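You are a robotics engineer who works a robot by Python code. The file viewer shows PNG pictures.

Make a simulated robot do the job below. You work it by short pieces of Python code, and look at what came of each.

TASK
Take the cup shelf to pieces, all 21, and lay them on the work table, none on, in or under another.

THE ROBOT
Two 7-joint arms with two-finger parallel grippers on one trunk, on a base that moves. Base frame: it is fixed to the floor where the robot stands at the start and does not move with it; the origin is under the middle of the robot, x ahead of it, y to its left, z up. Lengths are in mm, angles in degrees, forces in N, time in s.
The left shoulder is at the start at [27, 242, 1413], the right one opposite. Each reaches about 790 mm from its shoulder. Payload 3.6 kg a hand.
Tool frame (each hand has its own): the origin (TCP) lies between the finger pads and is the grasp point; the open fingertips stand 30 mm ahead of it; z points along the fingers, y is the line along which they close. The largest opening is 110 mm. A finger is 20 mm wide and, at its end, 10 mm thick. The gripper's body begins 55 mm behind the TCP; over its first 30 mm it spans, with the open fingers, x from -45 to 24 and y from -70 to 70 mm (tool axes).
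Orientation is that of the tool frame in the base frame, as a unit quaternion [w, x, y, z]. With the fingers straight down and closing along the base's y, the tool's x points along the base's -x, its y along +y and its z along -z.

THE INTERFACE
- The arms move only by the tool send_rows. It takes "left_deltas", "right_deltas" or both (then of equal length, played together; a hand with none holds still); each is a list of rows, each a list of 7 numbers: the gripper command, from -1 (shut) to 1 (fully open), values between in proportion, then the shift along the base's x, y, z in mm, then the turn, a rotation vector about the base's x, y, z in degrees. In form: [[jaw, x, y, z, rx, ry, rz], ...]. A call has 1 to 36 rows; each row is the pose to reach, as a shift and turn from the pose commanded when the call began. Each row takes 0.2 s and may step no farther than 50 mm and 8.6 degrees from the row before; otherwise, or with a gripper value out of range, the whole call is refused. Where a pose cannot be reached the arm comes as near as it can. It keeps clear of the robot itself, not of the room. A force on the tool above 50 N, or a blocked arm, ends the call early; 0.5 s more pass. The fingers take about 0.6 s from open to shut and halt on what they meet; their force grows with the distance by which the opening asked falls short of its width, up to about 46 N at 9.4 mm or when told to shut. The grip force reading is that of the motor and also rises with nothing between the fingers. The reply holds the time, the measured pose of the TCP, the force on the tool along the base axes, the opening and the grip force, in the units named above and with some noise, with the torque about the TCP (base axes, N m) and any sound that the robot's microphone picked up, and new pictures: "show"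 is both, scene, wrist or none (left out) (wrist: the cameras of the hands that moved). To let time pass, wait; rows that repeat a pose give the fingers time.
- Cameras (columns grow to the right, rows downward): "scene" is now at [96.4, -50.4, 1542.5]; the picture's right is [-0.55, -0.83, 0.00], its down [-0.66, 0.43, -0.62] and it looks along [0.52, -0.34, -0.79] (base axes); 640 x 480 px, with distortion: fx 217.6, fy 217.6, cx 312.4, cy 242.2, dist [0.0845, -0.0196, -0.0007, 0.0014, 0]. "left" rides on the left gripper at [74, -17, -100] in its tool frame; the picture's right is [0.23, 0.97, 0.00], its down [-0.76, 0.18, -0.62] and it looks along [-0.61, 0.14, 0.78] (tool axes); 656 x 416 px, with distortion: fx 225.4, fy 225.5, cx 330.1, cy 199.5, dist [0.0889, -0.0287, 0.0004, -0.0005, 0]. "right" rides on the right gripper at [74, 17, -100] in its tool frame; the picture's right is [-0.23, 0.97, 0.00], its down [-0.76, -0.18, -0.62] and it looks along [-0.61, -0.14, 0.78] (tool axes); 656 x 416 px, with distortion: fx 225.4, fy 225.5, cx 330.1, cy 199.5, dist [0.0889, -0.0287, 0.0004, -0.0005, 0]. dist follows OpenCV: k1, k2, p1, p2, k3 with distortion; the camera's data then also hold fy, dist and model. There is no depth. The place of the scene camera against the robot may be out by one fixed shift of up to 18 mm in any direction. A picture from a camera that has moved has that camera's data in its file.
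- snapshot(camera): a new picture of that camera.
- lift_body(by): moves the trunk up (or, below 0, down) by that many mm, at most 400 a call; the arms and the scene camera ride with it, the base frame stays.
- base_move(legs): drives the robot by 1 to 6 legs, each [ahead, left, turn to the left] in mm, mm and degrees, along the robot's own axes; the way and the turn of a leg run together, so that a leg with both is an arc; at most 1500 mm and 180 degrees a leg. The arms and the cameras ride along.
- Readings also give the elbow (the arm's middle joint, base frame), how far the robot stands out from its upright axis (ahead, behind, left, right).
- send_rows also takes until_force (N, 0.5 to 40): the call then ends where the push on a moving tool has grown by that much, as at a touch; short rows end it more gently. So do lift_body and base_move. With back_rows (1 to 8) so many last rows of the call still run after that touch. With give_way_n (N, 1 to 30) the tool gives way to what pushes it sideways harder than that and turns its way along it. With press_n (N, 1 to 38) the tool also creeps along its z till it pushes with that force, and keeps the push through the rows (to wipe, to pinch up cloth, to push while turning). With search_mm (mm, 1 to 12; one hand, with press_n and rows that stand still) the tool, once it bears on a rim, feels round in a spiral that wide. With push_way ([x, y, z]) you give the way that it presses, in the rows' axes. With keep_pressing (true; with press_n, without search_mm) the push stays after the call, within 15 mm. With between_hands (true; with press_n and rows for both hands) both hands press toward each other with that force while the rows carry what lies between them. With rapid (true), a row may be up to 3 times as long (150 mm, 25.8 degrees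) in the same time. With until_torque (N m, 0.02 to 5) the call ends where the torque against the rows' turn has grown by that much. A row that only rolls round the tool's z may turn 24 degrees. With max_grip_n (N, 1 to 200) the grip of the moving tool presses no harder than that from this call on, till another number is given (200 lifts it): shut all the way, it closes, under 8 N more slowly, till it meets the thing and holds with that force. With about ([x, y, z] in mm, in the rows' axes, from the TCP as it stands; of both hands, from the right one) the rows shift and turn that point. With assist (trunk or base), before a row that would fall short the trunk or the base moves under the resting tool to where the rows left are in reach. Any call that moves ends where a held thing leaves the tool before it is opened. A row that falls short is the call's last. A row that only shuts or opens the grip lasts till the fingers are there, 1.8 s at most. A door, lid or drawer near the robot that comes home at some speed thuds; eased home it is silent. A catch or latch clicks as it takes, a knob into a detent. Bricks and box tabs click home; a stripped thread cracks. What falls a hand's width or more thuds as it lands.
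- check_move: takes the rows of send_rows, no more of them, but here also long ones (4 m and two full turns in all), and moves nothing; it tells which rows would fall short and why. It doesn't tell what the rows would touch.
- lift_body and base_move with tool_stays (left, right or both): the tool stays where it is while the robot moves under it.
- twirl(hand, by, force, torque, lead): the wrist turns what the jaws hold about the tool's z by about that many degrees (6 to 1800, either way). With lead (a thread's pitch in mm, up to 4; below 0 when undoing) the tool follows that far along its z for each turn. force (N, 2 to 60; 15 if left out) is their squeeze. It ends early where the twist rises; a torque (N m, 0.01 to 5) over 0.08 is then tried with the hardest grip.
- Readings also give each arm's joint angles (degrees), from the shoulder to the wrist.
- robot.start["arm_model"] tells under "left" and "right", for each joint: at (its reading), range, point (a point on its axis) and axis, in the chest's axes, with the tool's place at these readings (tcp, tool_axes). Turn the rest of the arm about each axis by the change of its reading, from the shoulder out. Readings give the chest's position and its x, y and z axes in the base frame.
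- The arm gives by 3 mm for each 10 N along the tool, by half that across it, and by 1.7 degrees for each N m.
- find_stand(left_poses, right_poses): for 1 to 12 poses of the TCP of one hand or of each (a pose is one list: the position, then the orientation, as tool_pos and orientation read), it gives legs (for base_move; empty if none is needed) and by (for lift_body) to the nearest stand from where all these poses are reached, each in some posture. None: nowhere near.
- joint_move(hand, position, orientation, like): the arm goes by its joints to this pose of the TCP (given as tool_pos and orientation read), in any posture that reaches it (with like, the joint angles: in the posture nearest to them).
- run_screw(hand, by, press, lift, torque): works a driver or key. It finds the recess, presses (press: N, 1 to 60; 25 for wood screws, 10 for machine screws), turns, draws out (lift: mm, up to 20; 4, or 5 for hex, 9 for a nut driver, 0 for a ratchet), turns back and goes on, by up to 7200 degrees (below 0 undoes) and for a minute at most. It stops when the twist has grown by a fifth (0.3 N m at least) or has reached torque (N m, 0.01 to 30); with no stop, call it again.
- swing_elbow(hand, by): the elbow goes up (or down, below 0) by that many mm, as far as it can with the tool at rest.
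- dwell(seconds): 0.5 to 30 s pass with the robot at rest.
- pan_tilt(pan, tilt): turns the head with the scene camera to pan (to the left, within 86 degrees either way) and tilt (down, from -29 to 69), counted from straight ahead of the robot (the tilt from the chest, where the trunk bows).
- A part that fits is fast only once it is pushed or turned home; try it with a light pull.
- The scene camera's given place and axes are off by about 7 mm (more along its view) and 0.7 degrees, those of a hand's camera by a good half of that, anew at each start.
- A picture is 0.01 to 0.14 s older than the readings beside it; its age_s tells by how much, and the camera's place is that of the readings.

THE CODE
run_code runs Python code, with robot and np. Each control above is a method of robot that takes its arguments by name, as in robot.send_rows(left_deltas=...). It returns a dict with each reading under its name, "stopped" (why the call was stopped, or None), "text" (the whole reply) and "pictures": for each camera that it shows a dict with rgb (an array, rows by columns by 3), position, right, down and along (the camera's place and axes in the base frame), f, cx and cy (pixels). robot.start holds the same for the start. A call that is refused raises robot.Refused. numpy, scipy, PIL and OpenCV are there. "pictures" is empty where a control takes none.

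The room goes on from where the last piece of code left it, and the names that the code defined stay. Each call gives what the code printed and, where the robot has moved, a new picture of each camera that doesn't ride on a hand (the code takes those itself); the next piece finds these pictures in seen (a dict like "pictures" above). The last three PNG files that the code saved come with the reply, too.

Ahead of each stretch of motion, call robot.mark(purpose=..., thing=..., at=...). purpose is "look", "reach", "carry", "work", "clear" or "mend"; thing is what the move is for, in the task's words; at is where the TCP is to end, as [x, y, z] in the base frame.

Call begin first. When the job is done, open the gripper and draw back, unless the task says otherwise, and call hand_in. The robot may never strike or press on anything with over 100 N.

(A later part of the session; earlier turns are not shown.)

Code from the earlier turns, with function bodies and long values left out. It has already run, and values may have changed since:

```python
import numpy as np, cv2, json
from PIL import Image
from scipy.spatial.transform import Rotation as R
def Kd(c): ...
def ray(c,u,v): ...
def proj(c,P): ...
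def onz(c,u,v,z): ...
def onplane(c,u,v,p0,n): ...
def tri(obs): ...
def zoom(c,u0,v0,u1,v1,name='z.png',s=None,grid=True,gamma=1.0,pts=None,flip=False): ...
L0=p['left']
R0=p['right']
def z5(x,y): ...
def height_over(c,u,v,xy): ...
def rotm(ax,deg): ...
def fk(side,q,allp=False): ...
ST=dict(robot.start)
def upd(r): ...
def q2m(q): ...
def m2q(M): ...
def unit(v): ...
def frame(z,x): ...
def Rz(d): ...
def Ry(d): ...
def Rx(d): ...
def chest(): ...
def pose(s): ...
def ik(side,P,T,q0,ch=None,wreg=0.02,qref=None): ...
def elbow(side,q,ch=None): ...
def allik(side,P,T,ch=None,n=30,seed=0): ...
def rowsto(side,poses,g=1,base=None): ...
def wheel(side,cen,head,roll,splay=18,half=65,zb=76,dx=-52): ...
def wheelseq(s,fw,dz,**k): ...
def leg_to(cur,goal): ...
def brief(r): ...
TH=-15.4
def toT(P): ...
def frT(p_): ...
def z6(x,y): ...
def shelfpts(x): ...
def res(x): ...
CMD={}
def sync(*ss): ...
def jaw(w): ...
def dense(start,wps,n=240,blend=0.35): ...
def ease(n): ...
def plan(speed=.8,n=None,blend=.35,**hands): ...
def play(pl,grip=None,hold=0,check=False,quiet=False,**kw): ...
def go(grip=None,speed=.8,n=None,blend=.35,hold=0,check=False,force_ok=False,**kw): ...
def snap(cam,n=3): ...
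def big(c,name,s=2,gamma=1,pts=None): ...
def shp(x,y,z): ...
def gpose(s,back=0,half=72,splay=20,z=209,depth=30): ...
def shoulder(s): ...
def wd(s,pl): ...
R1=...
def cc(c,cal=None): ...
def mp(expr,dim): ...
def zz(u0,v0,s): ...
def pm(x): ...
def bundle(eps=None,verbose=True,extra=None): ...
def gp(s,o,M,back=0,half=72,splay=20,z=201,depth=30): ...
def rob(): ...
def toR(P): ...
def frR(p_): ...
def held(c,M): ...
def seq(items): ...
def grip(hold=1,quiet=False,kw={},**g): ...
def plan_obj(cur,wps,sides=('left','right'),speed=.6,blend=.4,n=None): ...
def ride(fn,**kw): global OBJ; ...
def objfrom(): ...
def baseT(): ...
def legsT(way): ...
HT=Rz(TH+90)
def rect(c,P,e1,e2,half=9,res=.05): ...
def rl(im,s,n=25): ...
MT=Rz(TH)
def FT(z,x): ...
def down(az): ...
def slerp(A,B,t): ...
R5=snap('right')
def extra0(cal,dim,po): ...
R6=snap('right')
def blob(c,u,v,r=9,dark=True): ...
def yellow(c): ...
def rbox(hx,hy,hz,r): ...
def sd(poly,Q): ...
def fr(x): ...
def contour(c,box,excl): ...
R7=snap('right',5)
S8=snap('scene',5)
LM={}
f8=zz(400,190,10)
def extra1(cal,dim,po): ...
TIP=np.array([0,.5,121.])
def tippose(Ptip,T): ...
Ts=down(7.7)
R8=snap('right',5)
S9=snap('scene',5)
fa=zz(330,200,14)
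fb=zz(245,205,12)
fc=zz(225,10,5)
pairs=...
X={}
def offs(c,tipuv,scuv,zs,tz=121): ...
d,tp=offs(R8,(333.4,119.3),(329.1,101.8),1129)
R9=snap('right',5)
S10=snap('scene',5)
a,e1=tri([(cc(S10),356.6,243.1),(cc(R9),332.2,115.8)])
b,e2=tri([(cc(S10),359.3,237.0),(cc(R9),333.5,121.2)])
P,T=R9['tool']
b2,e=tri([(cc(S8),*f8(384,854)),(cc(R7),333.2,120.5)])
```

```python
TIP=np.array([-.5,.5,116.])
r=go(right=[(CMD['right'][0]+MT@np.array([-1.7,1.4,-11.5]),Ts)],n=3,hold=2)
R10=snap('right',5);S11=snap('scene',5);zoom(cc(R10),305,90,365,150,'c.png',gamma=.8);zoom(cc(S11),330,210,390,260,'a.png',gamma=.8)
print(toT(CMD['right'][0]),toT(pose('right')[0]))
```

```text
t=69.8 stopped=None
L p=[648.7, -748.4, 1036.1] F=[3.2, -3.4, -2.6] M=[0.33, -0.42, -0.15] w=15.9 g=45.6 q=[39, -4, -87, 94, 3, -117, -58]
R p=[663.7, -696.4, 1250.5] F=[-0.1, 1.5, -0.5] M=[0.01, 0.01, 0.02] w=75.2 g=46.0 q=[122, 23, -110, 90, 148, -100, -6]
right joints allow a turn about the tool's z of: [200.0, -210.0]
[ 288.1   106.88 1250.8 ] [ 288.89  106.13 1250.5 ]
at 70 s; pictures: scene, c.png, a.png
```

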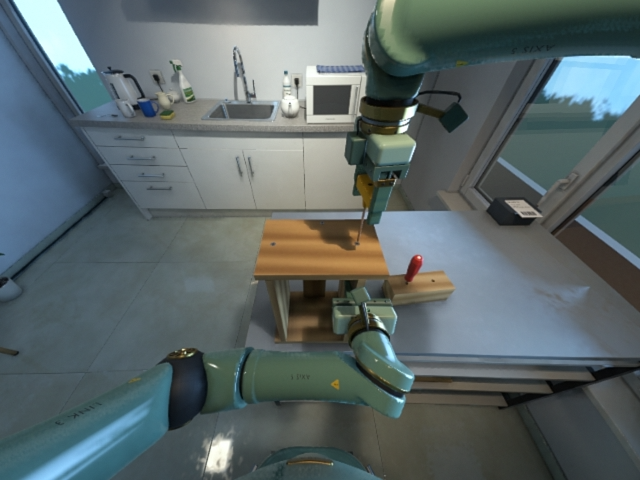

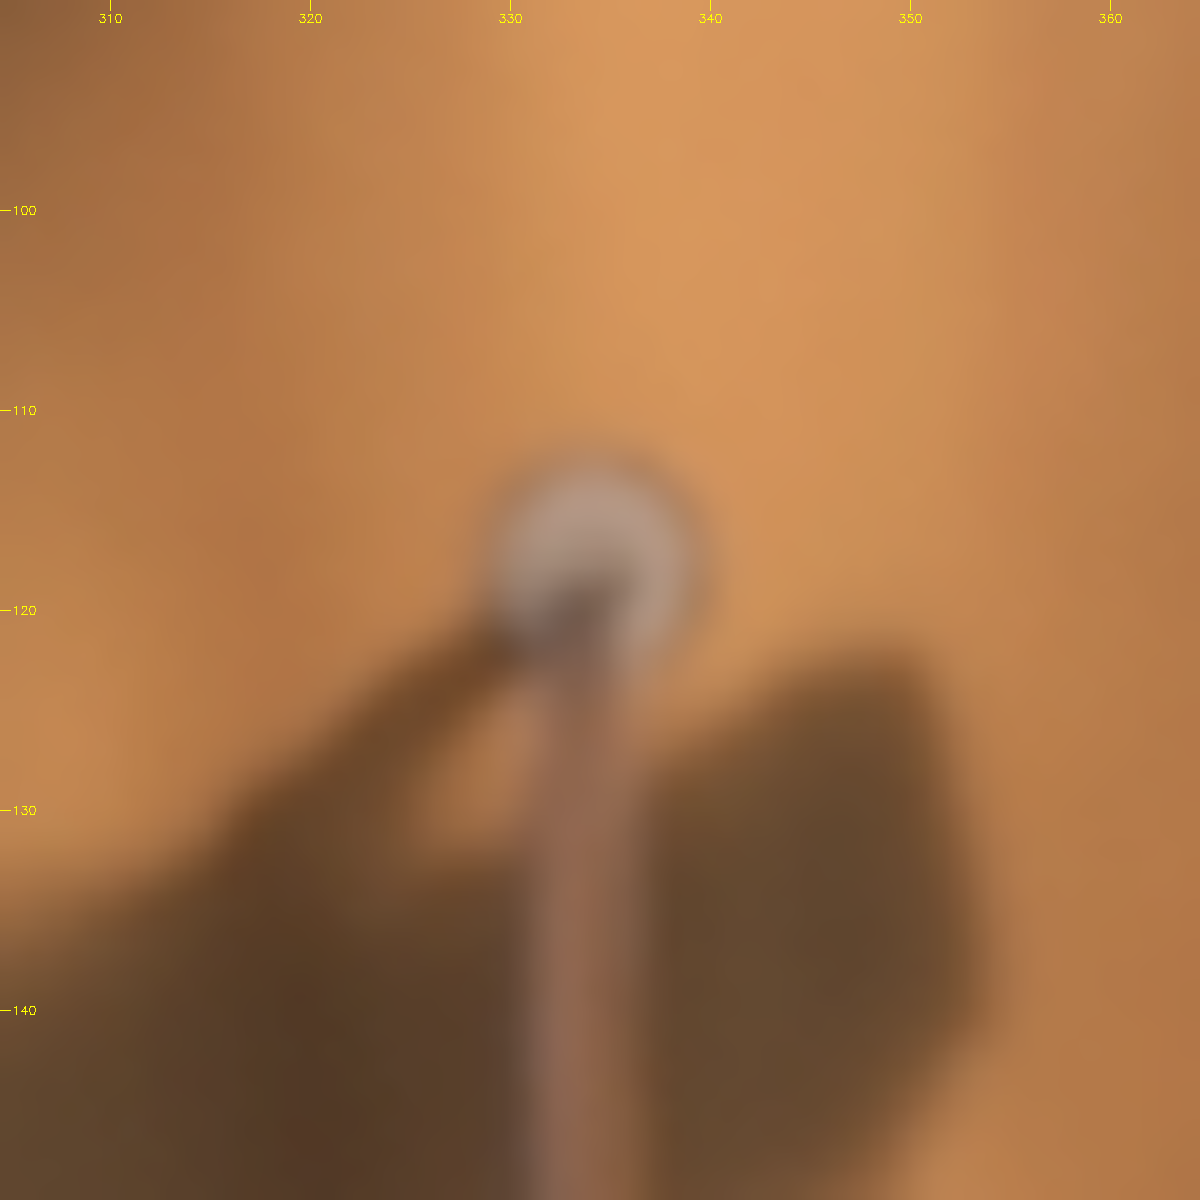

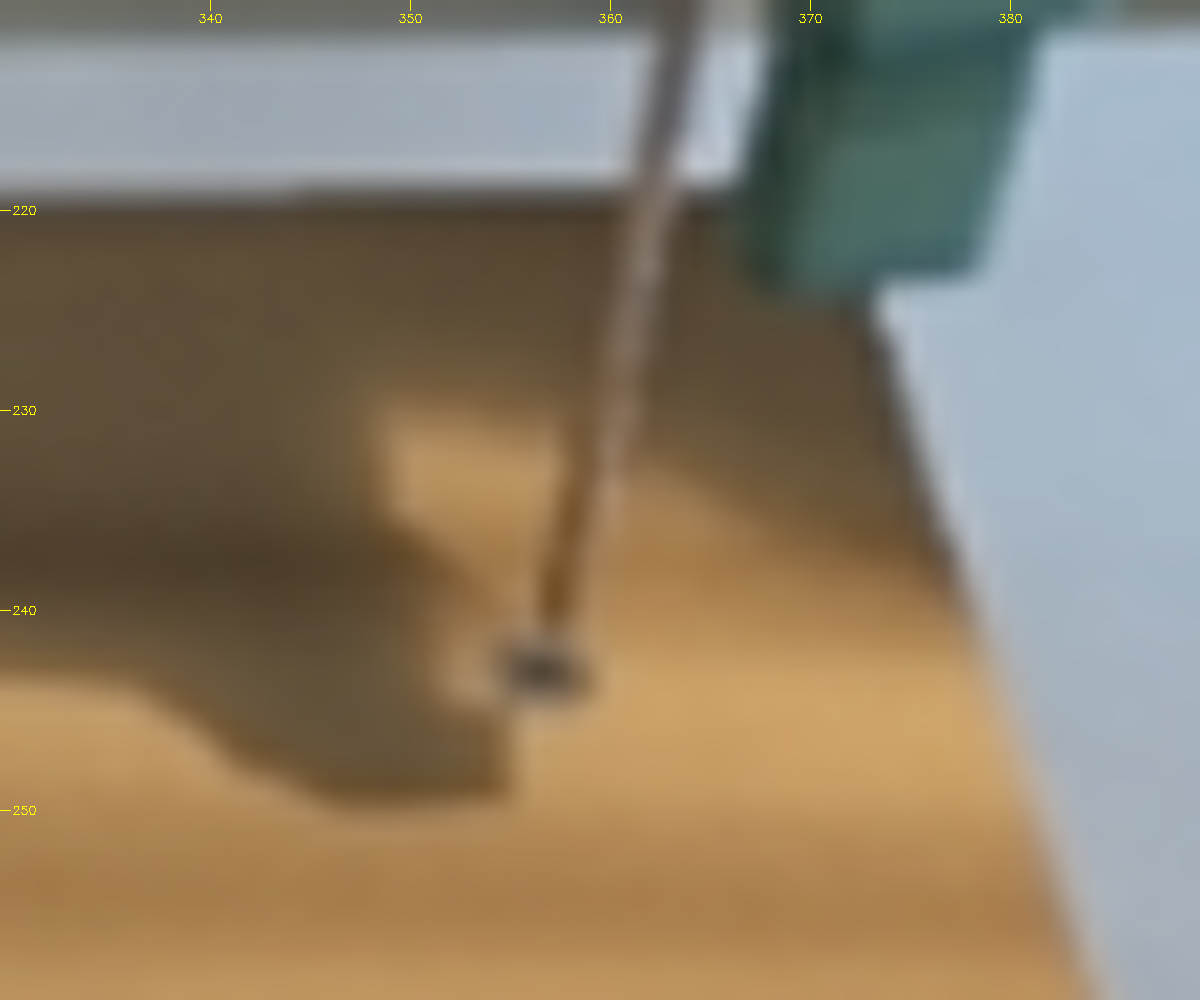

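```python
P_before=pose('right')
r=upd(robot.run_screw(hand='right',by=-2160,press=12,lift=5));brief(r);sync('right')
P,T=pose('right');print('tip',toT(P+T@TIP),Rz(-TH)@T)
R11=snap('right',5);S12=snap('scene',5);zoom(cc(R11),275,60,395,180,'c.png',gamma=.8);zoom(cc(S12),320,190,400,270,'a.png',gamma=.8)
```

```text
t=132.6 stopped=the bit has found no recess
L p=[648.5, -748.3, 1035.6] F=[2.0, -3.1, -1.2] M=[0.26, -0.33, -0.06] w=15.9 g=46.1 q=[39, -4, -87, 93, 3, -116, -58]
R p=[662.8, -693.2, 1243.7] F=[-0.2, 0.1, -1.0] M=[0.01, -0.01, 0.02] w=75.2 g=45.5 q=[131, 18, -124, 90, 153, -87, 146]
turned: 0.0
stopped: the bit has found no recess
tip [ 288.14  109.66 1127.7 ] [[-0.9  -0.43  0.01]
 [-0.43  0.9   0.  ]
 [-0.01 -0.   -1.  ]]
at 133 s; pictures: scene, c.png, a.png
```

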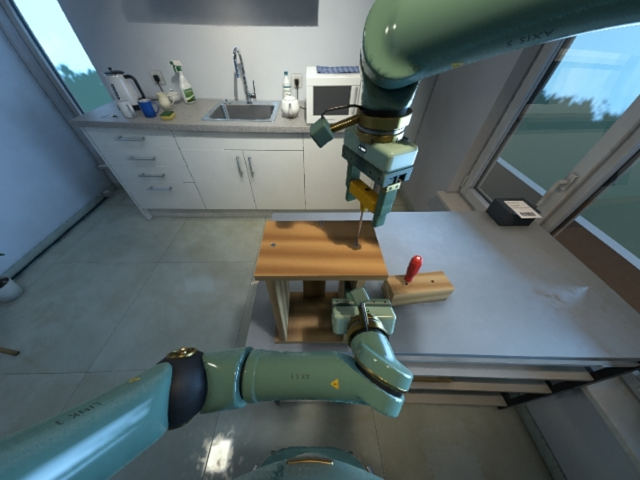

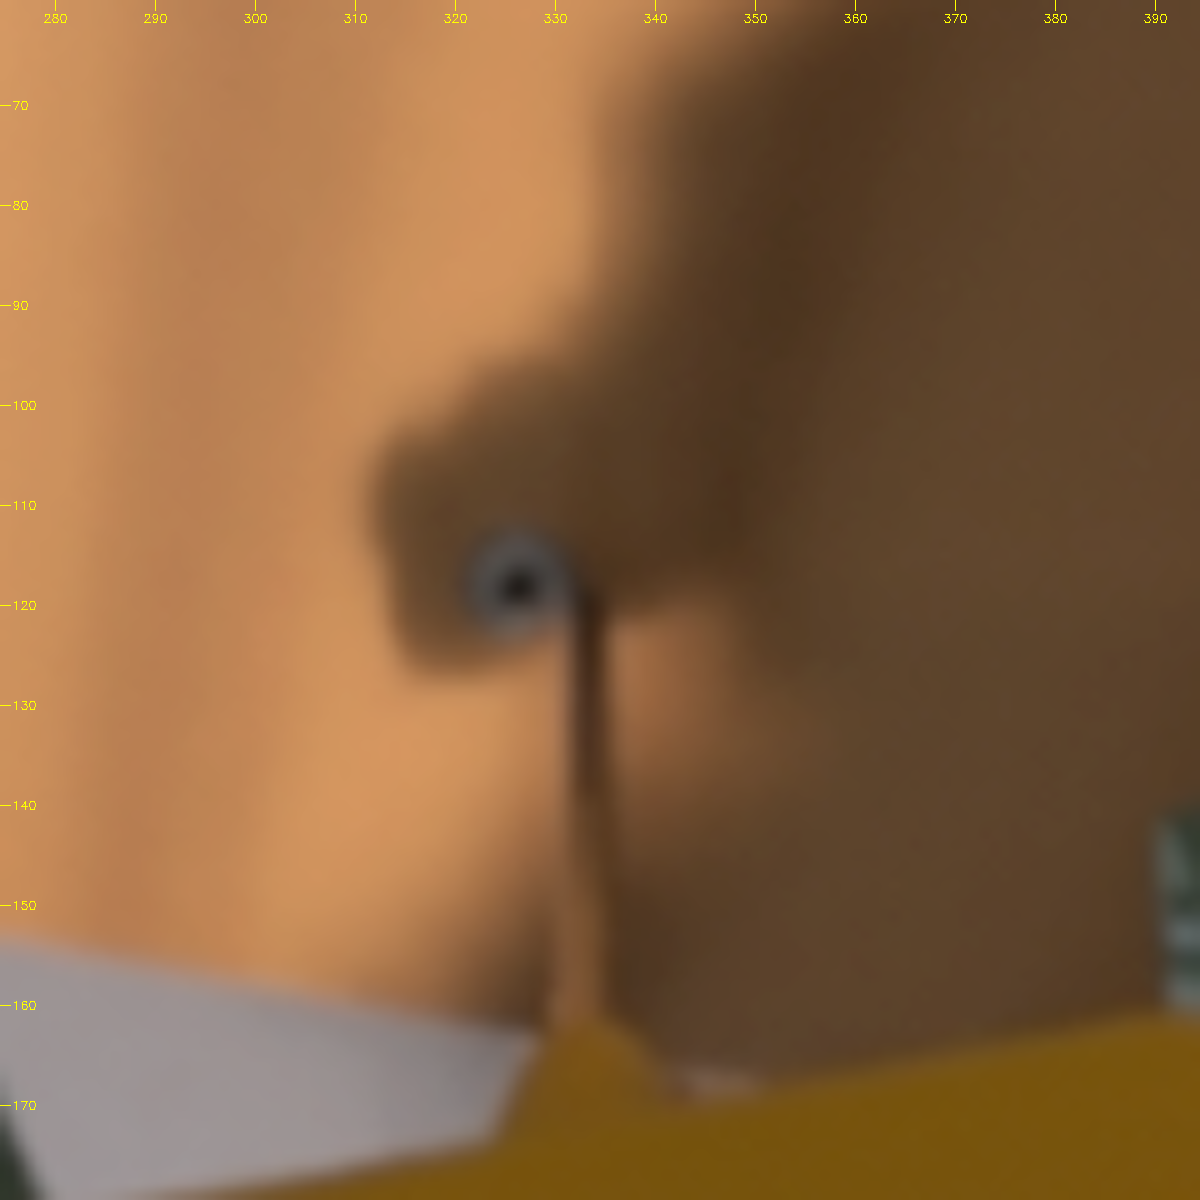

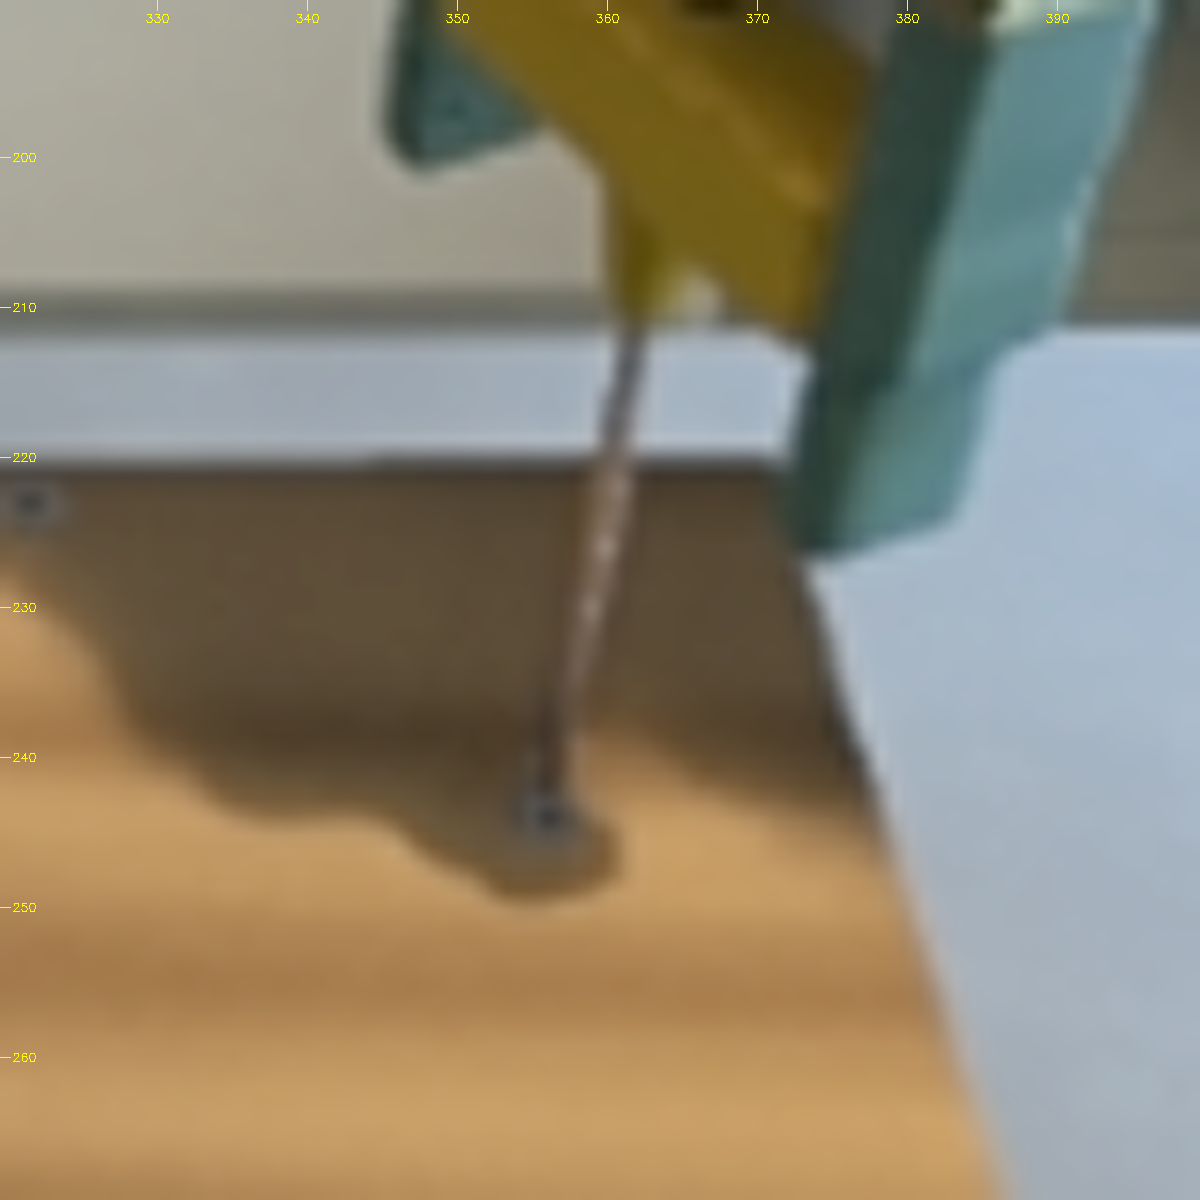

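```python
print(r['text'])
f10=zz(305,90,20);f11=zz(275,60,10)
LM['s1']=[(R8,(329.1,101.8)),(R9,(332.2,115.8)),(R10,f10(585,565)),(R11,f11(516,580)),(S9,fa(381,610)),(S10,(356.6,243.1)),(S12,zz(320,190,15)(549,817))]
for n in('s2','s3','cFR','cBR','cFL','cBL'): LM[n]=[(S9,pairs[n][0]),(R8,pairs[n][1])]
for c,uv in LM['s1']: print(c['cam'],toT(onz(cc(c),*uv,1127)))
big(cc(R11),'b.png',gamma=.6)
for c in(R7,R8,R9,R10,R11):
    P,T=c['tool'];print(T.T@(c['position']-P),T.T@c['along'],T.T@c['right'])
```

```text
clock: 132.6
left_tool_pos: [648.5, -748.3, 1035.6]
left_orientation: [-0.357, 0.643, 0.492, 0.466]
left_force: [2.0, -3.1, -1.2]
left_mean force: [2.37, -2.73, -1.85]
left_torque: [0.26, -0.33, -0.06]
left_gripper_width: 15.9
left_grasp_force: 46.1
left_joint angles: [39.3, -4.1, -87.0, 93.4, 3.0, -116.5, -57.7]
left_elbow: [320.5, -855.1, 1079.4]
right_tool_pos: [662.8, -693.2, 1243.7]
right_orientation: [0.003, -0.087, 0.996, -0.001]
right_force: [-0.2, 0.1, -1.0]
right_mean force: [0.08, -0.13, 3.17]
right_torque: [0.01, -0.01, 0.02]
right_gripper_width: 75.2
right_grasp_force: 45.5
right_joint angles: [130.7, 17.5, -124.3, 90.1, 152.8, -87.2, 145.5]
right_elbow: [823.3, -924.4, 1503.8]
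trunk travel left (down, up): [-442.0, 321.0]
robot x, y, heading: [448.6, -1119.3, 74.4]
stands out: [528.0, 316.0, 298.0, 387.0]
chest position: [449.6, -1099.6, 1328.2]
chest axes: [[0.2689, 0.9618, -0.0509], [-0.9631, 0.2693, 0.0005], [0.0142, 0.0488, 0.9987]]
head pan, tilt: [-0.1, 45.0]
turned: 0.0
stopped: the bit has found no recess
right [ 287.83  103.71 1127.  ]
right [ 287.04  104.01 1127.  ]
right [ 287.85  105.2  1127.  ]
right [ 286.25  100.51 1127.  ]
scene [ 281.68  103.64 1127.  ]
scene [ 281.37  103.62 1127.  ]
scene [ 281.09  103.78 1127.  ]
[  72.53   18.99 -100.09] [-0.61 -0.14  0.78] [-0.23  0.97  0.  ]
[  75.24   17.36 -101.27] [-0.61 -0.14  0.78] [-0.23  0.97  0.  ]
[  72.5    17.89 -100.14] [-0.61 -0.14  0.78] [-0.23  0.97 -0.  ]
[  72.06   16.83 -100.24] [-0.61 -0.14  0.78] [-0.23  0.97 -0.  ]
[  74.54   17.14 -100.38] [-0.61 -0.14  0.78] [-0.23  0.97  0.  ]
at 133 s; pictures: b.png
```

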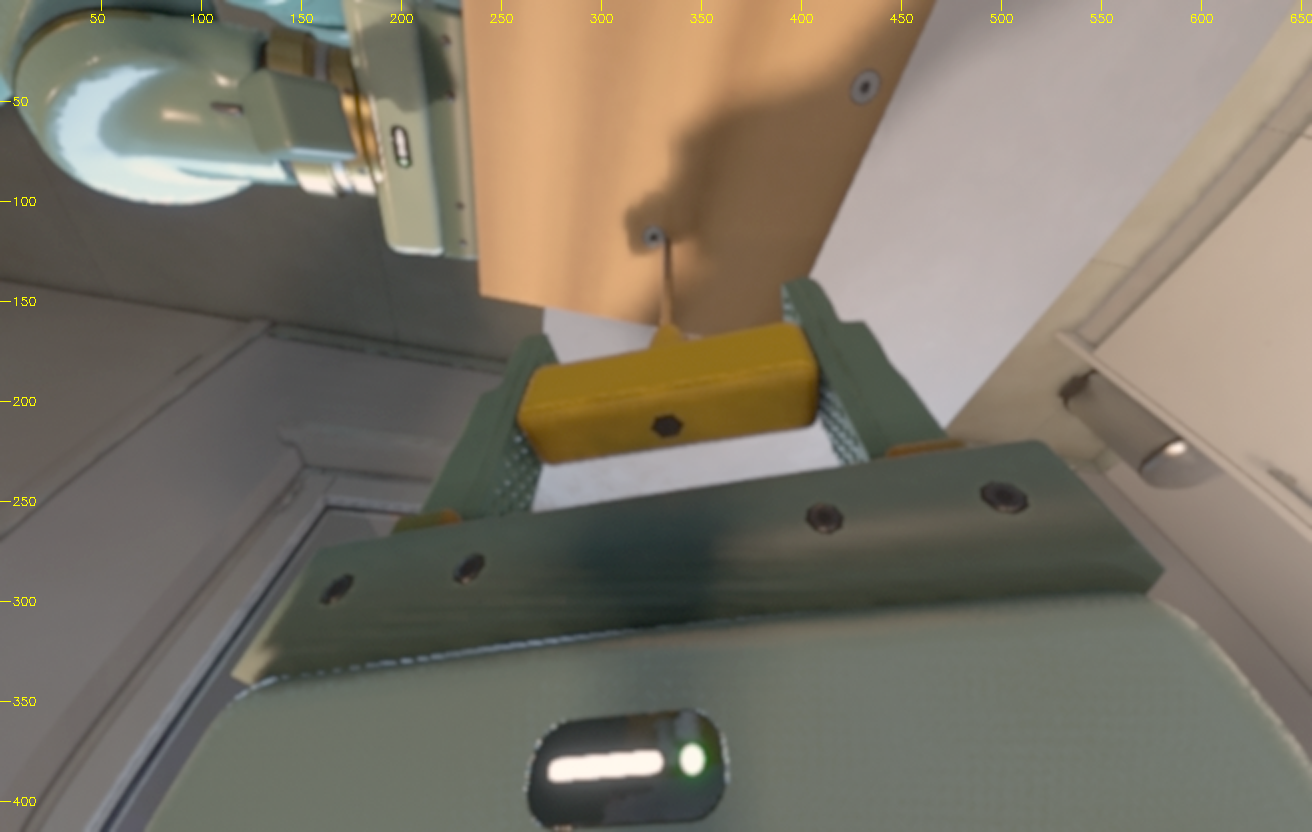

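```python
def camM(c):
    M=np.stack([unit(c['right']),unit(c['down']),unit(c['along'])],1);U,_,Vt=np.linalg.svd(M);return U@Vt
MOUNT={}
for s,c in(('left',L0),('right',R0)):
    P,T=np.array(robot.start[s+'_tool_pos']),q2m(robot.start[s+'_orientation']);print(T.T@(c['position']-P),'\n',T.T@camM(c))
for s,sg in(('left',-1),('right',1)):
    pos=np.array([74,17.*sg,-100]);al=unit([-.6062,-.1406*sg,.7828]);rt=unit([-.2276*sg,.9738,0]);rt=unit(rt-al*(rt@al));MOUNT[s]=(pos,np.stack([rt,np.cross(al,rt),al],1))
def tool_of(c):
    pos,Mm=MOUNT[c['cam']];T=camM(c)@Mm.T;return np.array(c['position'])-T@pos,T
for c in(R0,R1,R5,R6,R7,R8,R9,R10,R11):
    P,T=tool_of(c)
    if 'tool' in c: print(toT(P),toT(c['tool'][0]),np.degrees(R.from_matrix(T@c['tool'][1].T).as_rotvec()))
Rn=snap('right',12);print('now',toT(tool_of(Rn)[0]))
t=[]
for uv in[(432,43.5),(326.1,117.4)]:
    P=onz(cc(Rn),*uv,1127)
    t.append(np.vstack([cv2.remap(d,*rect(cc(Rn),P,HT[:,0],HT[:,1],half=8,res=.03),cv2.INTER_CUBIC) for d in(Rn['rgb'],rl(Rn['rgb'],1.0,40))]))
Image.fromarray((255*(np.hstack(t)/255.)**.6).astype(np.uint8)).save('a.png')
```

```text
[  71.    -17.7  -100.04] 
 [[ 0.23 -0.76 -0.61]
 [ 0.97  0.18  0.14]
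 [ 0.   -0.62  0.78]]
[  73.     15.2  -101.67] 
 [[-0.23 -0.76 -0.61]
 [ 0.97 -0.18 -0.14]
 [ 0.   -0.62  0.78]]
[ -23.63  335.17 1003.36] [ -24.    335.68 1003.8 ] [-0.09 -0.08  0.11]
[570.18 184.88 999.06] [572.06 186.72 998.7 ] [ 0.    0.05 -0.01]
[573.46 190.79 919.82] [575.18 191.21 919.1 ] [0.06 0.1  0.07]
[ 574.65  187.25 1015.65] [ 575.98  189.04 1015.4 ] [0.26 0.02 0.03]
[ 280.12  100.5  1278.19] [ 279.12  100.53 1276.7 ] [0.13 0.13 0.02]
[ 288.32  103.05 1261.69] [ 289.86  104.11 1261.4 ] [0.07 0.08 0.04]
[ 287.    105.88 1250.71] [ 288.89  106.13 1250.5 ] [-0.01 -0.03  0.1 ]
[ 287.09  108.79 1244.41] [ 287.17  108.97 1243.7 ] [-0.15 -0.24  0.05]
now [ 287.09  108.79 1244.41]
at 133 s; pictures: a.png
```

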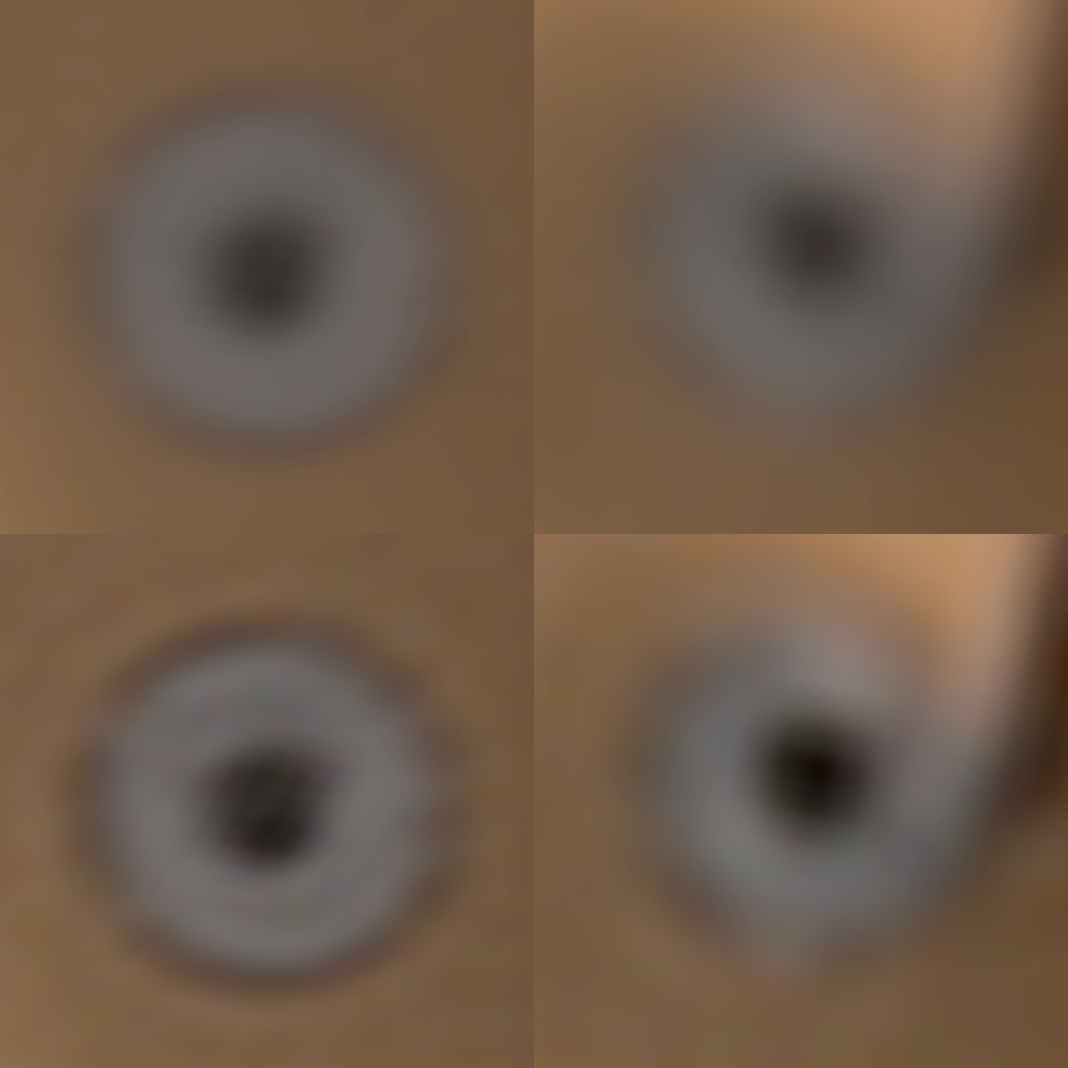

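```python
TIPUV=(333.35,121.2);TZ=116.
def offs(c,scuv,zs):
    P,T=tool_of(c);k=cc(c);tp=onplane(k,*TIPUV,P+T[:,2]*TZ,T[:,2]);return onz(k,*scuv,zs)-tp,tp
def vertical(T): return frame([0,0,-1],T[:,0])
d,tp=offs(Rn,(326.1,117.4),1127.5);print(Rz(-TH)@d,toT(tp))
robot.mark(purpose='mend',thing='first screw of the upper side',at=list(CMD['right'][0]+d+[0,0,5]))
P,T=CMD['right'];Tv=vertical(T);Pn=P+T@TIP+d+[0,0,5]-Tv@TIP
r=go(right=[(P+[0,0,4],T),(Pn,Tv)],n=4,hold=3)
def look(name='c.png'):
    c=snap('right',4);s_=snap('scene',4);P,T=tool_of(c);print('cmd',toT(CMD['right'][0]),'read',toT(pose('right')[0]),'cam',toT(P))
    u,v=proj(cc(s_),P+T@TIP)[0].round().astype(int)
    a=cv2.resize(c['rgb'][100:140,313:353],None,fx=15,fy=15,interpolation=cv2.INTER_CUBIC);b=cv2.resize(s_['rgb'][v-20:v+20,u-20:u+20],None,fx=15,fy=15,interpolation=cv2.INTER_CUBIC)
    a=(255*(a/255.)**.65).astype(np.uint8);b=(255*(b/255.)**.65).astype(np.uint8)
    k=cc(c);tp=onplane(k,*TIPUV,P+T[:,2]*TZ,T[:,2])
    for h,col in((0,(255,0,0)),(5,(0,255,0)),(10,(0,255,255))):
        q=proj(k,tp+T[:,2]*h)[0];cv2.drawMarker(a,(int((q[0]-313+.5)*15),int((q[1]-100+.5)*15)),col,cv2.MARKER_CROSS,9,1)
    Image.fromarray(np.hstack([a,b])).save(name);print('scene crop origin',u-20,v-20);return c,s_
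R12,S13=look()
```

```text
[-1.67 -7.45 -0.91] [ 287.65  107.92 1128.41]
t=134.1 stopped=None
L p=[648.5, -748.3, 1035.6] F=[2.4, -3.8, -2.1] M=[0.33, -0.34, -0.07] w=15.9 g=46.1 q=[39, -4, -87, 93, 3, -116, -58]
R p=[660.8, -702.4, 1245.9] F=[-1.2, 0.1, -0.3] M=[0.02, 0.01, -0.02] w=75.2 g=45.7 q=[130, 20, -121, 92, 151, -89, 149]
right joints allow a turn about the tool's z of: [40.0, -360.0]
cmd [ 286.24  101.54 1247.79] read [ 287.69   99.57 1245.9 ] cam [ 286.65   99.56 1247.78]
scene crop origin 339 224
at 134 s; pictures: scene, c.png
```

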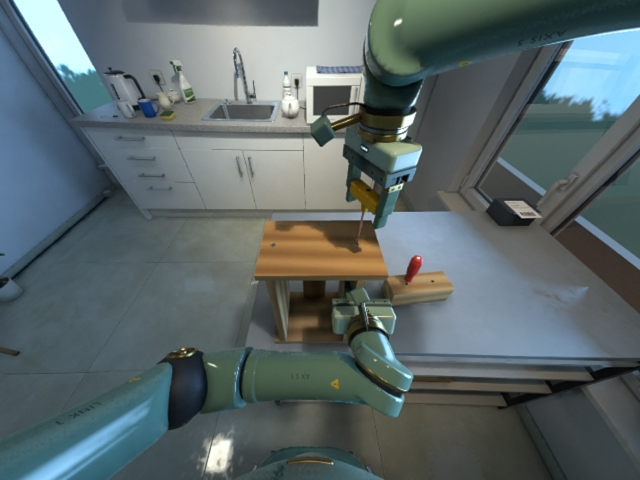

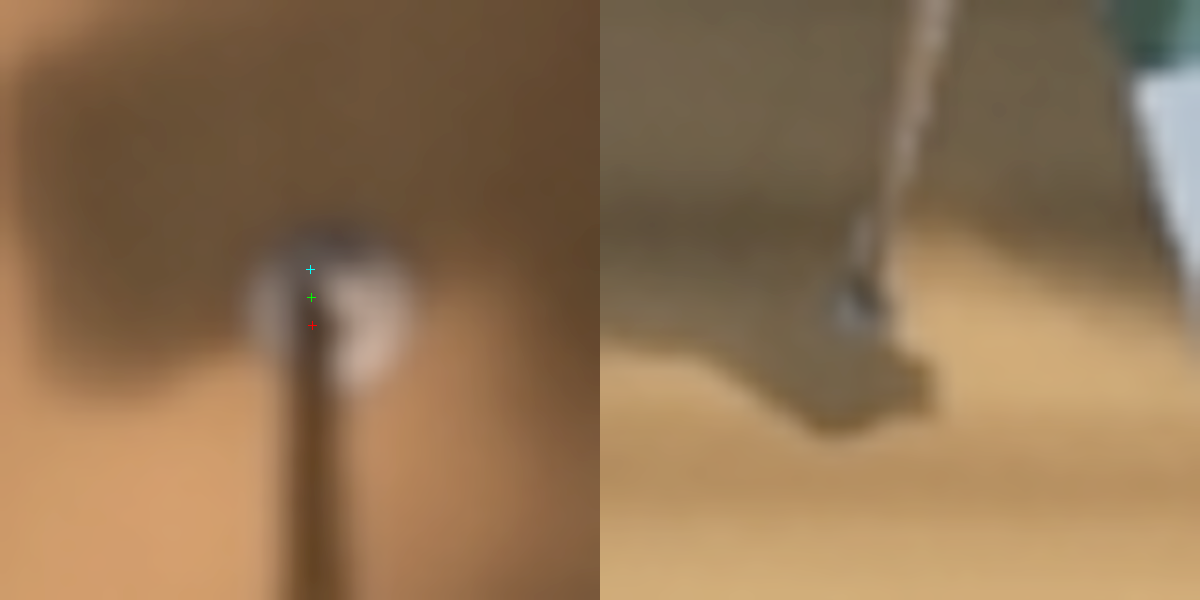

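```python
robot.mark(purpose='work',thing='first screw of the upper side',at=list(CMD['right'][0]))
r=go(right=[(CMD['right'][0]+MT@np.array([-.4,1.1,2]),Tv)],n=1,hold=1,quiet=True)
print(toT(pose('right')[0]))
r=upd(robot.run_screw(hand='right',by=-1440,press=12,lift=5));brief(r);sync('right')
P,T=pose('right');print('tip',toT(P+T@TIP),Rz(-TH)@T)
R13,S14=look()
```

```text
[ 285.44  102.07 1248.6 ]
t=181.9 stopped=None
L p=[648.0, -746.4, 1035.8] F=[2.2, -0.8, -1.0] M=[0.24, -0.31, 0.23] w=15.9 g=46.1 q=[39, -4, -87, 93, 3, -116, -57]
R p=[661.1, -698.8, 1249.7] F=[-0.6, 0.2, -0.5] M=[-0.02, 0.0, 0.0] w=75.2 g=45.6 q=[86, 20, -60, 91, 158, -163, -133]
turned: -311.0
tip [ 287.68  102.52 1133.7 ] [[-1.   -0.09  0.  ]
 [-0.09  1.   -0.01]
 [-0.   -0.01 -1.  ]]
cmd [ 287.02  103.12 1249.7 ] read [ 287.02  103.12 1249.7 ] cam [ 286.07  102.2  1251.3 ]
scene crop origin 339 223
at 182 s; pictures: scene, c.png
```

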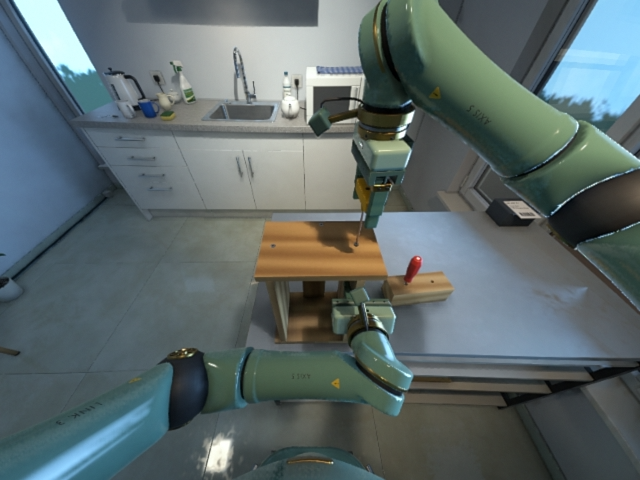

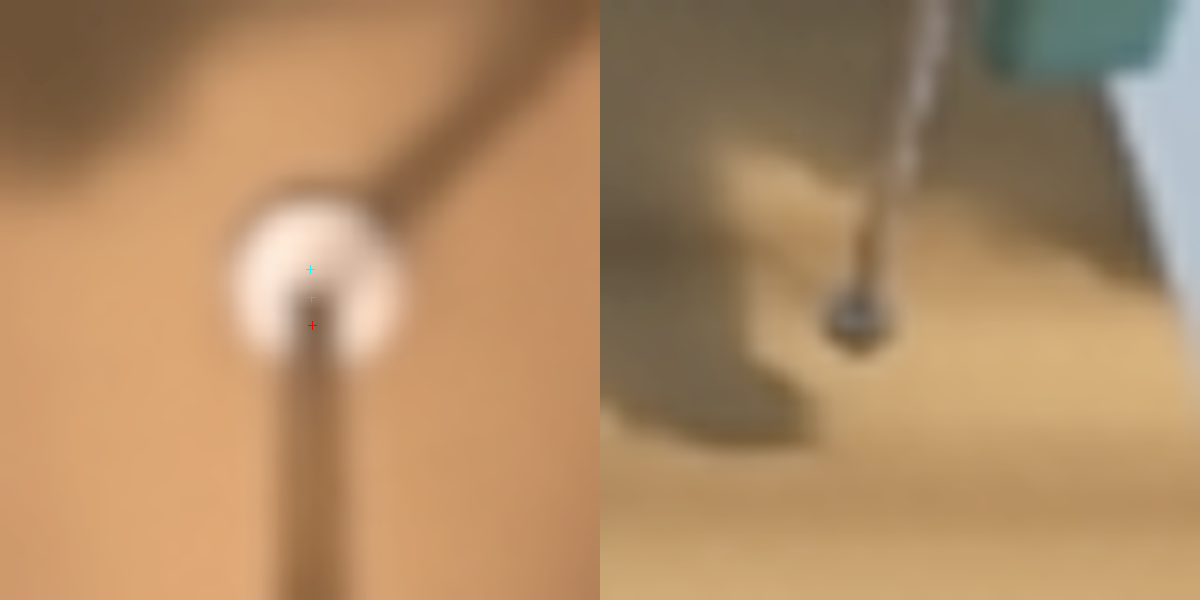

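```python
print(r['text'])
data=[(R8,(329.1,101.8)),(R9,(332.2,115.8)),(R10,f10(585,565)),(R11,f11(516,580)),(R12,(334.5,120.0))]
for mode in('read','cam'):
    A=[];b=[]
    for c,uv in data:
        P,T=c['tool'] if mode=='read' else tool_of(c);d,_=offs(c,uv,1127.5)
        for k in(0,1):
            A.append([T[k,0],T[k,1],-(k==0),-(k==1)]);b.append(-(P[k]+T[k,2]*TZ+d[k]))
    x=np.linalg.lstsq(np.array(A,float),np.array(b),rcond=None)[0];print(mode,x[:2],toT([x[2],x[3],0]),(np.array(A)@x-b).round(1))
Lc=snap('left',1);print(tool_of(Lc)[0],pose('left')[0])
```

```text
clock: 181.9
left_tool_pos: [648.0, -746.4, 1035.8]
left_orientation: [-0.359, 0.641, 0.495, 0.464]
left_force: [2.2, -0.8, -1.0]
left_torque: [0.24, -0.31, 0.23]
left_gripper_width: 15.9
left_grasp_force: 46.1
left_joint angles: [39.1, -4.3, -86.9, 92.7, 2.9, -116.5, -57.4]
left_elbow: [320.8, -851.6, 1082.1]
right_tool_pos: [661.1, -698.8, 1249.7]
right_orientation: [0.0, 0.091, 0.996, -0.005]
right_force: [-0.6, 0.2, -0.5]
right_torque: [-0.02, 0.0, 0.0]
right_gripper_width: 75.2
right_grasp_force: 45.6
right_joint angles: [86.3, 19.6, -60.1, 91.0, 157.6, -163.3, -133.3]
right_elbow: [846.0, -877.7, 1309.6]
trunk travel left (down, up): [-444.0, 319.0]
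robot x, y, heading: [448.6, -1119.3, 74.4]
stands out: [521.0, 316.0, 298.0, 397.0]
chest position: [449.1, -1099.4, 1330.6]
chest axes: [[0.2689, 0.9619, -0.0501], [-0.9631, 0.2693, 0.0005], [0.014, 0.0481, 0.9987]]
head pan, tilt: [-0.1, 45.0]
turned: -311.0
read [-0.72  1.34] [287.26 102.74   0.  ] [-1.6 -0.7  0.3  0.2  1.3  0.5 -0.7  0.6  0.7 -0.6]
cam [-0.43  1.35] [286.59 102.42   0.  ] [ 0.1 -0.6 -0.6 -0.1  0.5  0.8  0.1  0.2 -0.1 -0.2]
[ 648.5  -747.62 1036.18] [ 648.  -746.4 1035.8]
at 182 s; pictures: none, as the robot has not moved
```

```python
TIP=np.array([-.45,1.35,116.])
def rollrows(s,deg,dz=0,step=22,tip=None,shift=(0,0,0),upright=False):
    """rows that turn about the vertical through the tip; deg>0 is clockwise seen from above (about tool z)"""
    P,T=CMD[s];tip=TIP if tip is None else tip;tp=P+T@tip
    n=1
    while abs(deg)*ease(n)[1]/n>step: n+=1
    out=[]
    for f_ in ease(n)[0]:
        Tb=slerp(T,vertical(T),min(1,f_)) if upright else T
        Tn=Tb@Rz(deg*f_);out.append((tp+(np.array(shift)+[0,0,dz])*f_-Tn@tip,Tn))
    return {s:out}
pl=rollrows('right',330,upright=True);print(play(pl,check=True))
try: r=play(pl,hold=2)
except Exception as e: print(e)
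R14,S15=look()
```

```text
right hand would fall short: row 11, 12, 13, 14, 15, 16, 17 (row 11: joint 6, 7 at its end (1 is at the shoulder); short by 1.0 mm and 122.0 degrees; another posture of the arm reaches the last pose; with assist the robot looks for a place from which the rows are in reach)
t=186.5 stopped=None
L p=[648.0, -746.4, 1035.8] F=[1.9, 0.2, 1.2] M=[0.29, -0.33, 0.14] w=15.9 g=46.1 q=[39, -4, -87, 93, 3, -116, -57]
R p=[662.2, -700.2, 1249.5] F=[0.1, -0.1, -1.0] M=[-0.01, -0.01, -0.02] w=75.2 g=45.1 q=[129, 20, -121, 92, 151, -89, 139]
right joints allow a turn about the tool's z of: [50.0, -360.0]
cmd [ 287.96  102.   1249.69] read [ 288.45  102.07 1249.5 ] cam [ 287.3   101.72 1250.13]
scene crop origin 339 222
at 187 s; pictures: scene, c.png
```

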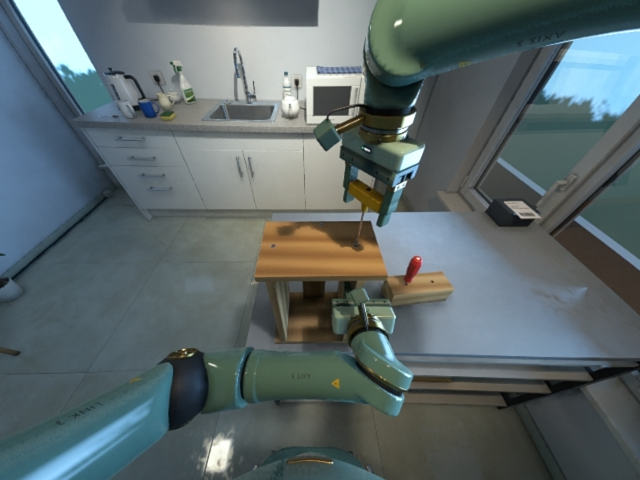

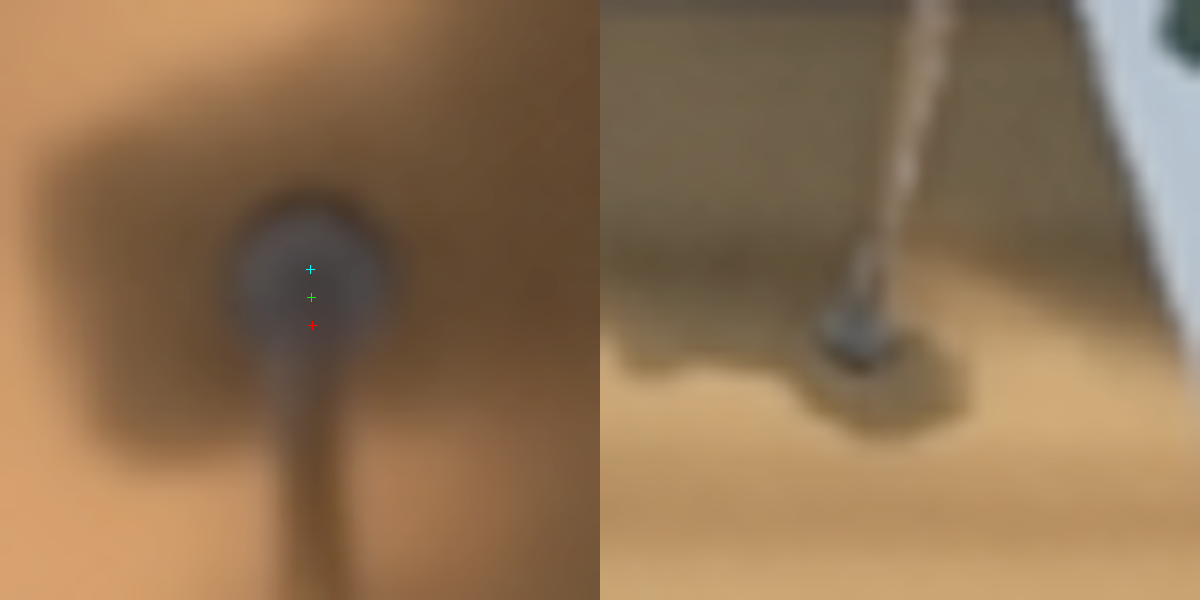

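```python
def rowsto(side,poses,g=1,base=None):
    P0,T0=base or pose(side);out=[];prev=np.zeros(3)
    for P,T in poses:
        v=np.degrees(R.from_matrix(T@T0.T).as_rotvec());m=np.linalg.norm(v)
        if m>1e-6:
            alt=v*(m-360)/m
            if np.linalg.norm(alt-prev)<np.linalg.norm(v-prev): v=alt
        prev=v;out.append([g]+list(map(float,np.array(P)-P0))+list(map(float,v)))
    return out
r=upd(robot.run_screw(hand='right',by=-2880,press=12,lift=5));brief(r);sync('right')
P,T=pose('right');print('tip',toT(P+T@TIP),(Rz(-TH)@T)[:,2])
R15,S16=look()
```

```text
t=233.2 stopped=None
L p=[647.8, -746.1, 1035.2] F=[0.8, -1.1, -1.1] M=[0.26, -0.33, 0.02] w=15.9 g=46.8 q=[39, -4, -87, 93, 3, -116, -58]
R p=[661.4, -697.6, 1255.0] F=[-0.2, 0.1, 0.0] M=[0.01, 0.05, 0.03] w=75.2 g=45.9 q=[88, 19, -60, 89, 159, -164, -135]
turned: -860.0
tip [ 287.27  103.39 1139.  ] [-0.   -0.02 -1.  ]
cmd [ 286.99  104.36 1255.  ] read [ 286.99  104.36 1255.  ] cam [ 286.76  103.87 1256.6 ]
scene crop origin 340 221
at 233 s; pictures: scene, c.png
```

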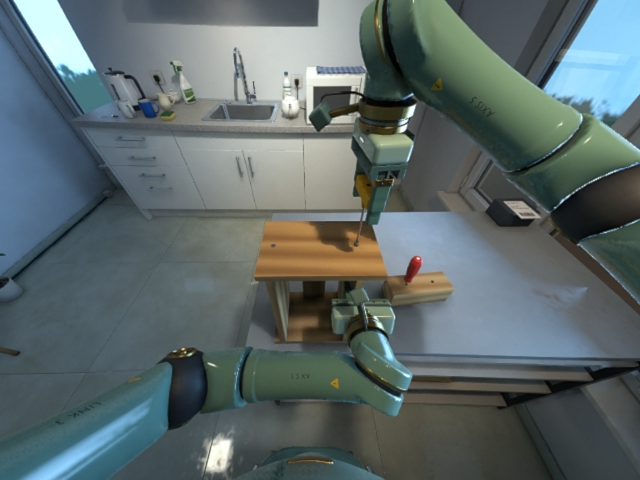

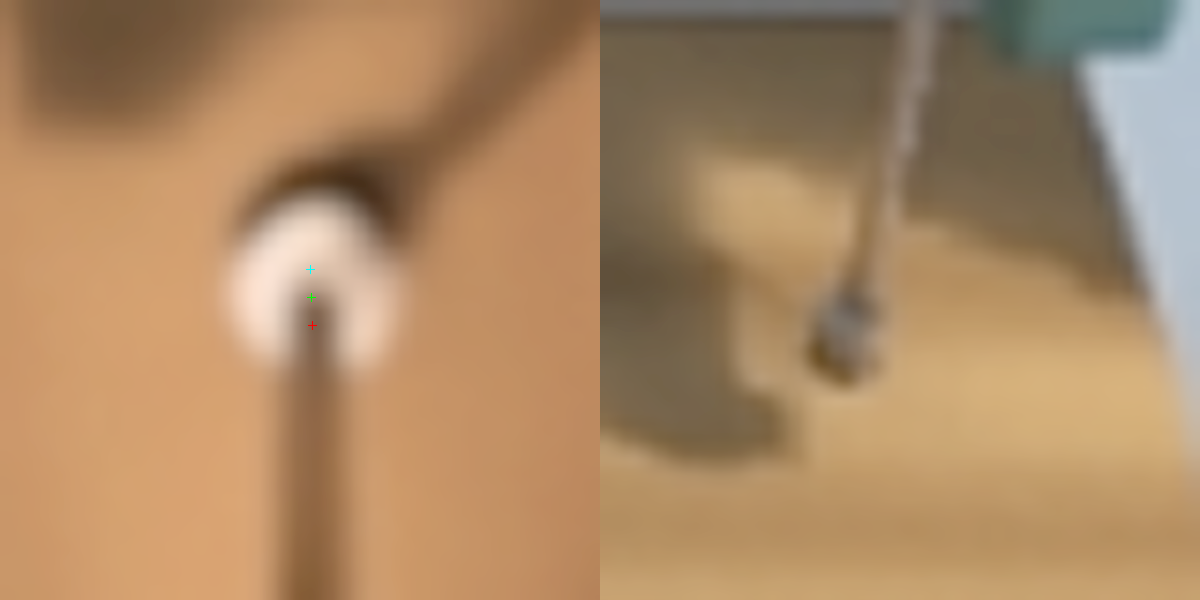

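```python
r=play(rollrows('right',330,dz=-2.5,upright=True),quiet=True);print(toT(pose('right')[0]),ST['right_force'],ST['clock'])
def turnrows(s,angles,dz=None):
    P,T=CMD[s];tp=P+T@TIP;out=[]
    for i,a in enumerate(angles):
        Tn=T@Rz(a);out.append((tp+[0,0,0 if dz is None else dz[i]]-Tn@TIP,Tn))
    return {s:out}
z0=pose('right')[0][2]
r=play(turnrows('right',[0,0,-8,-16,-24,-32,-40,-48,-56,-64,-70]),press_n=8)
print('dz',pose('right')[0][2]-z0,Rz(-TH)@(pose('right')[0]-CMD['right'][0]))
R16,S17=look()
```

```text
[ 288.    102.56 1253.9 ] [-0.1, 0.9, -1.4] 237.3
t=240.0 stopped=None
L p=[647.8, -746.1, 1035.2] F=[2.1, -0.7, -0.3] M=[0.22, -0.29, 0.01] w=15.9 g=45.7 q=[39, -4, -87, 93, 3, -116, -57]
R p=[662.6, -698.9, 1249.7] F=[-0.1, 0.5, 5.7] M=[0.08, 0.11, -0.49] w=75.2 g=45.2 q=[116, 25, -102, 92, 144, -106, 82]
right joints allow a turn about the tool's z of: [120.0, -290.0]
dz -4.2000000000000455 [-0.2   0.09 -2.8 ]
cmd [ 288.69  103.34 1252.5 ] read [ 288.49  103.42 1249.7 ] cam [ 286.48  103.48 1252.27]
scene crop origin 338 222
at 240 s; pictures: scene, c.png
```

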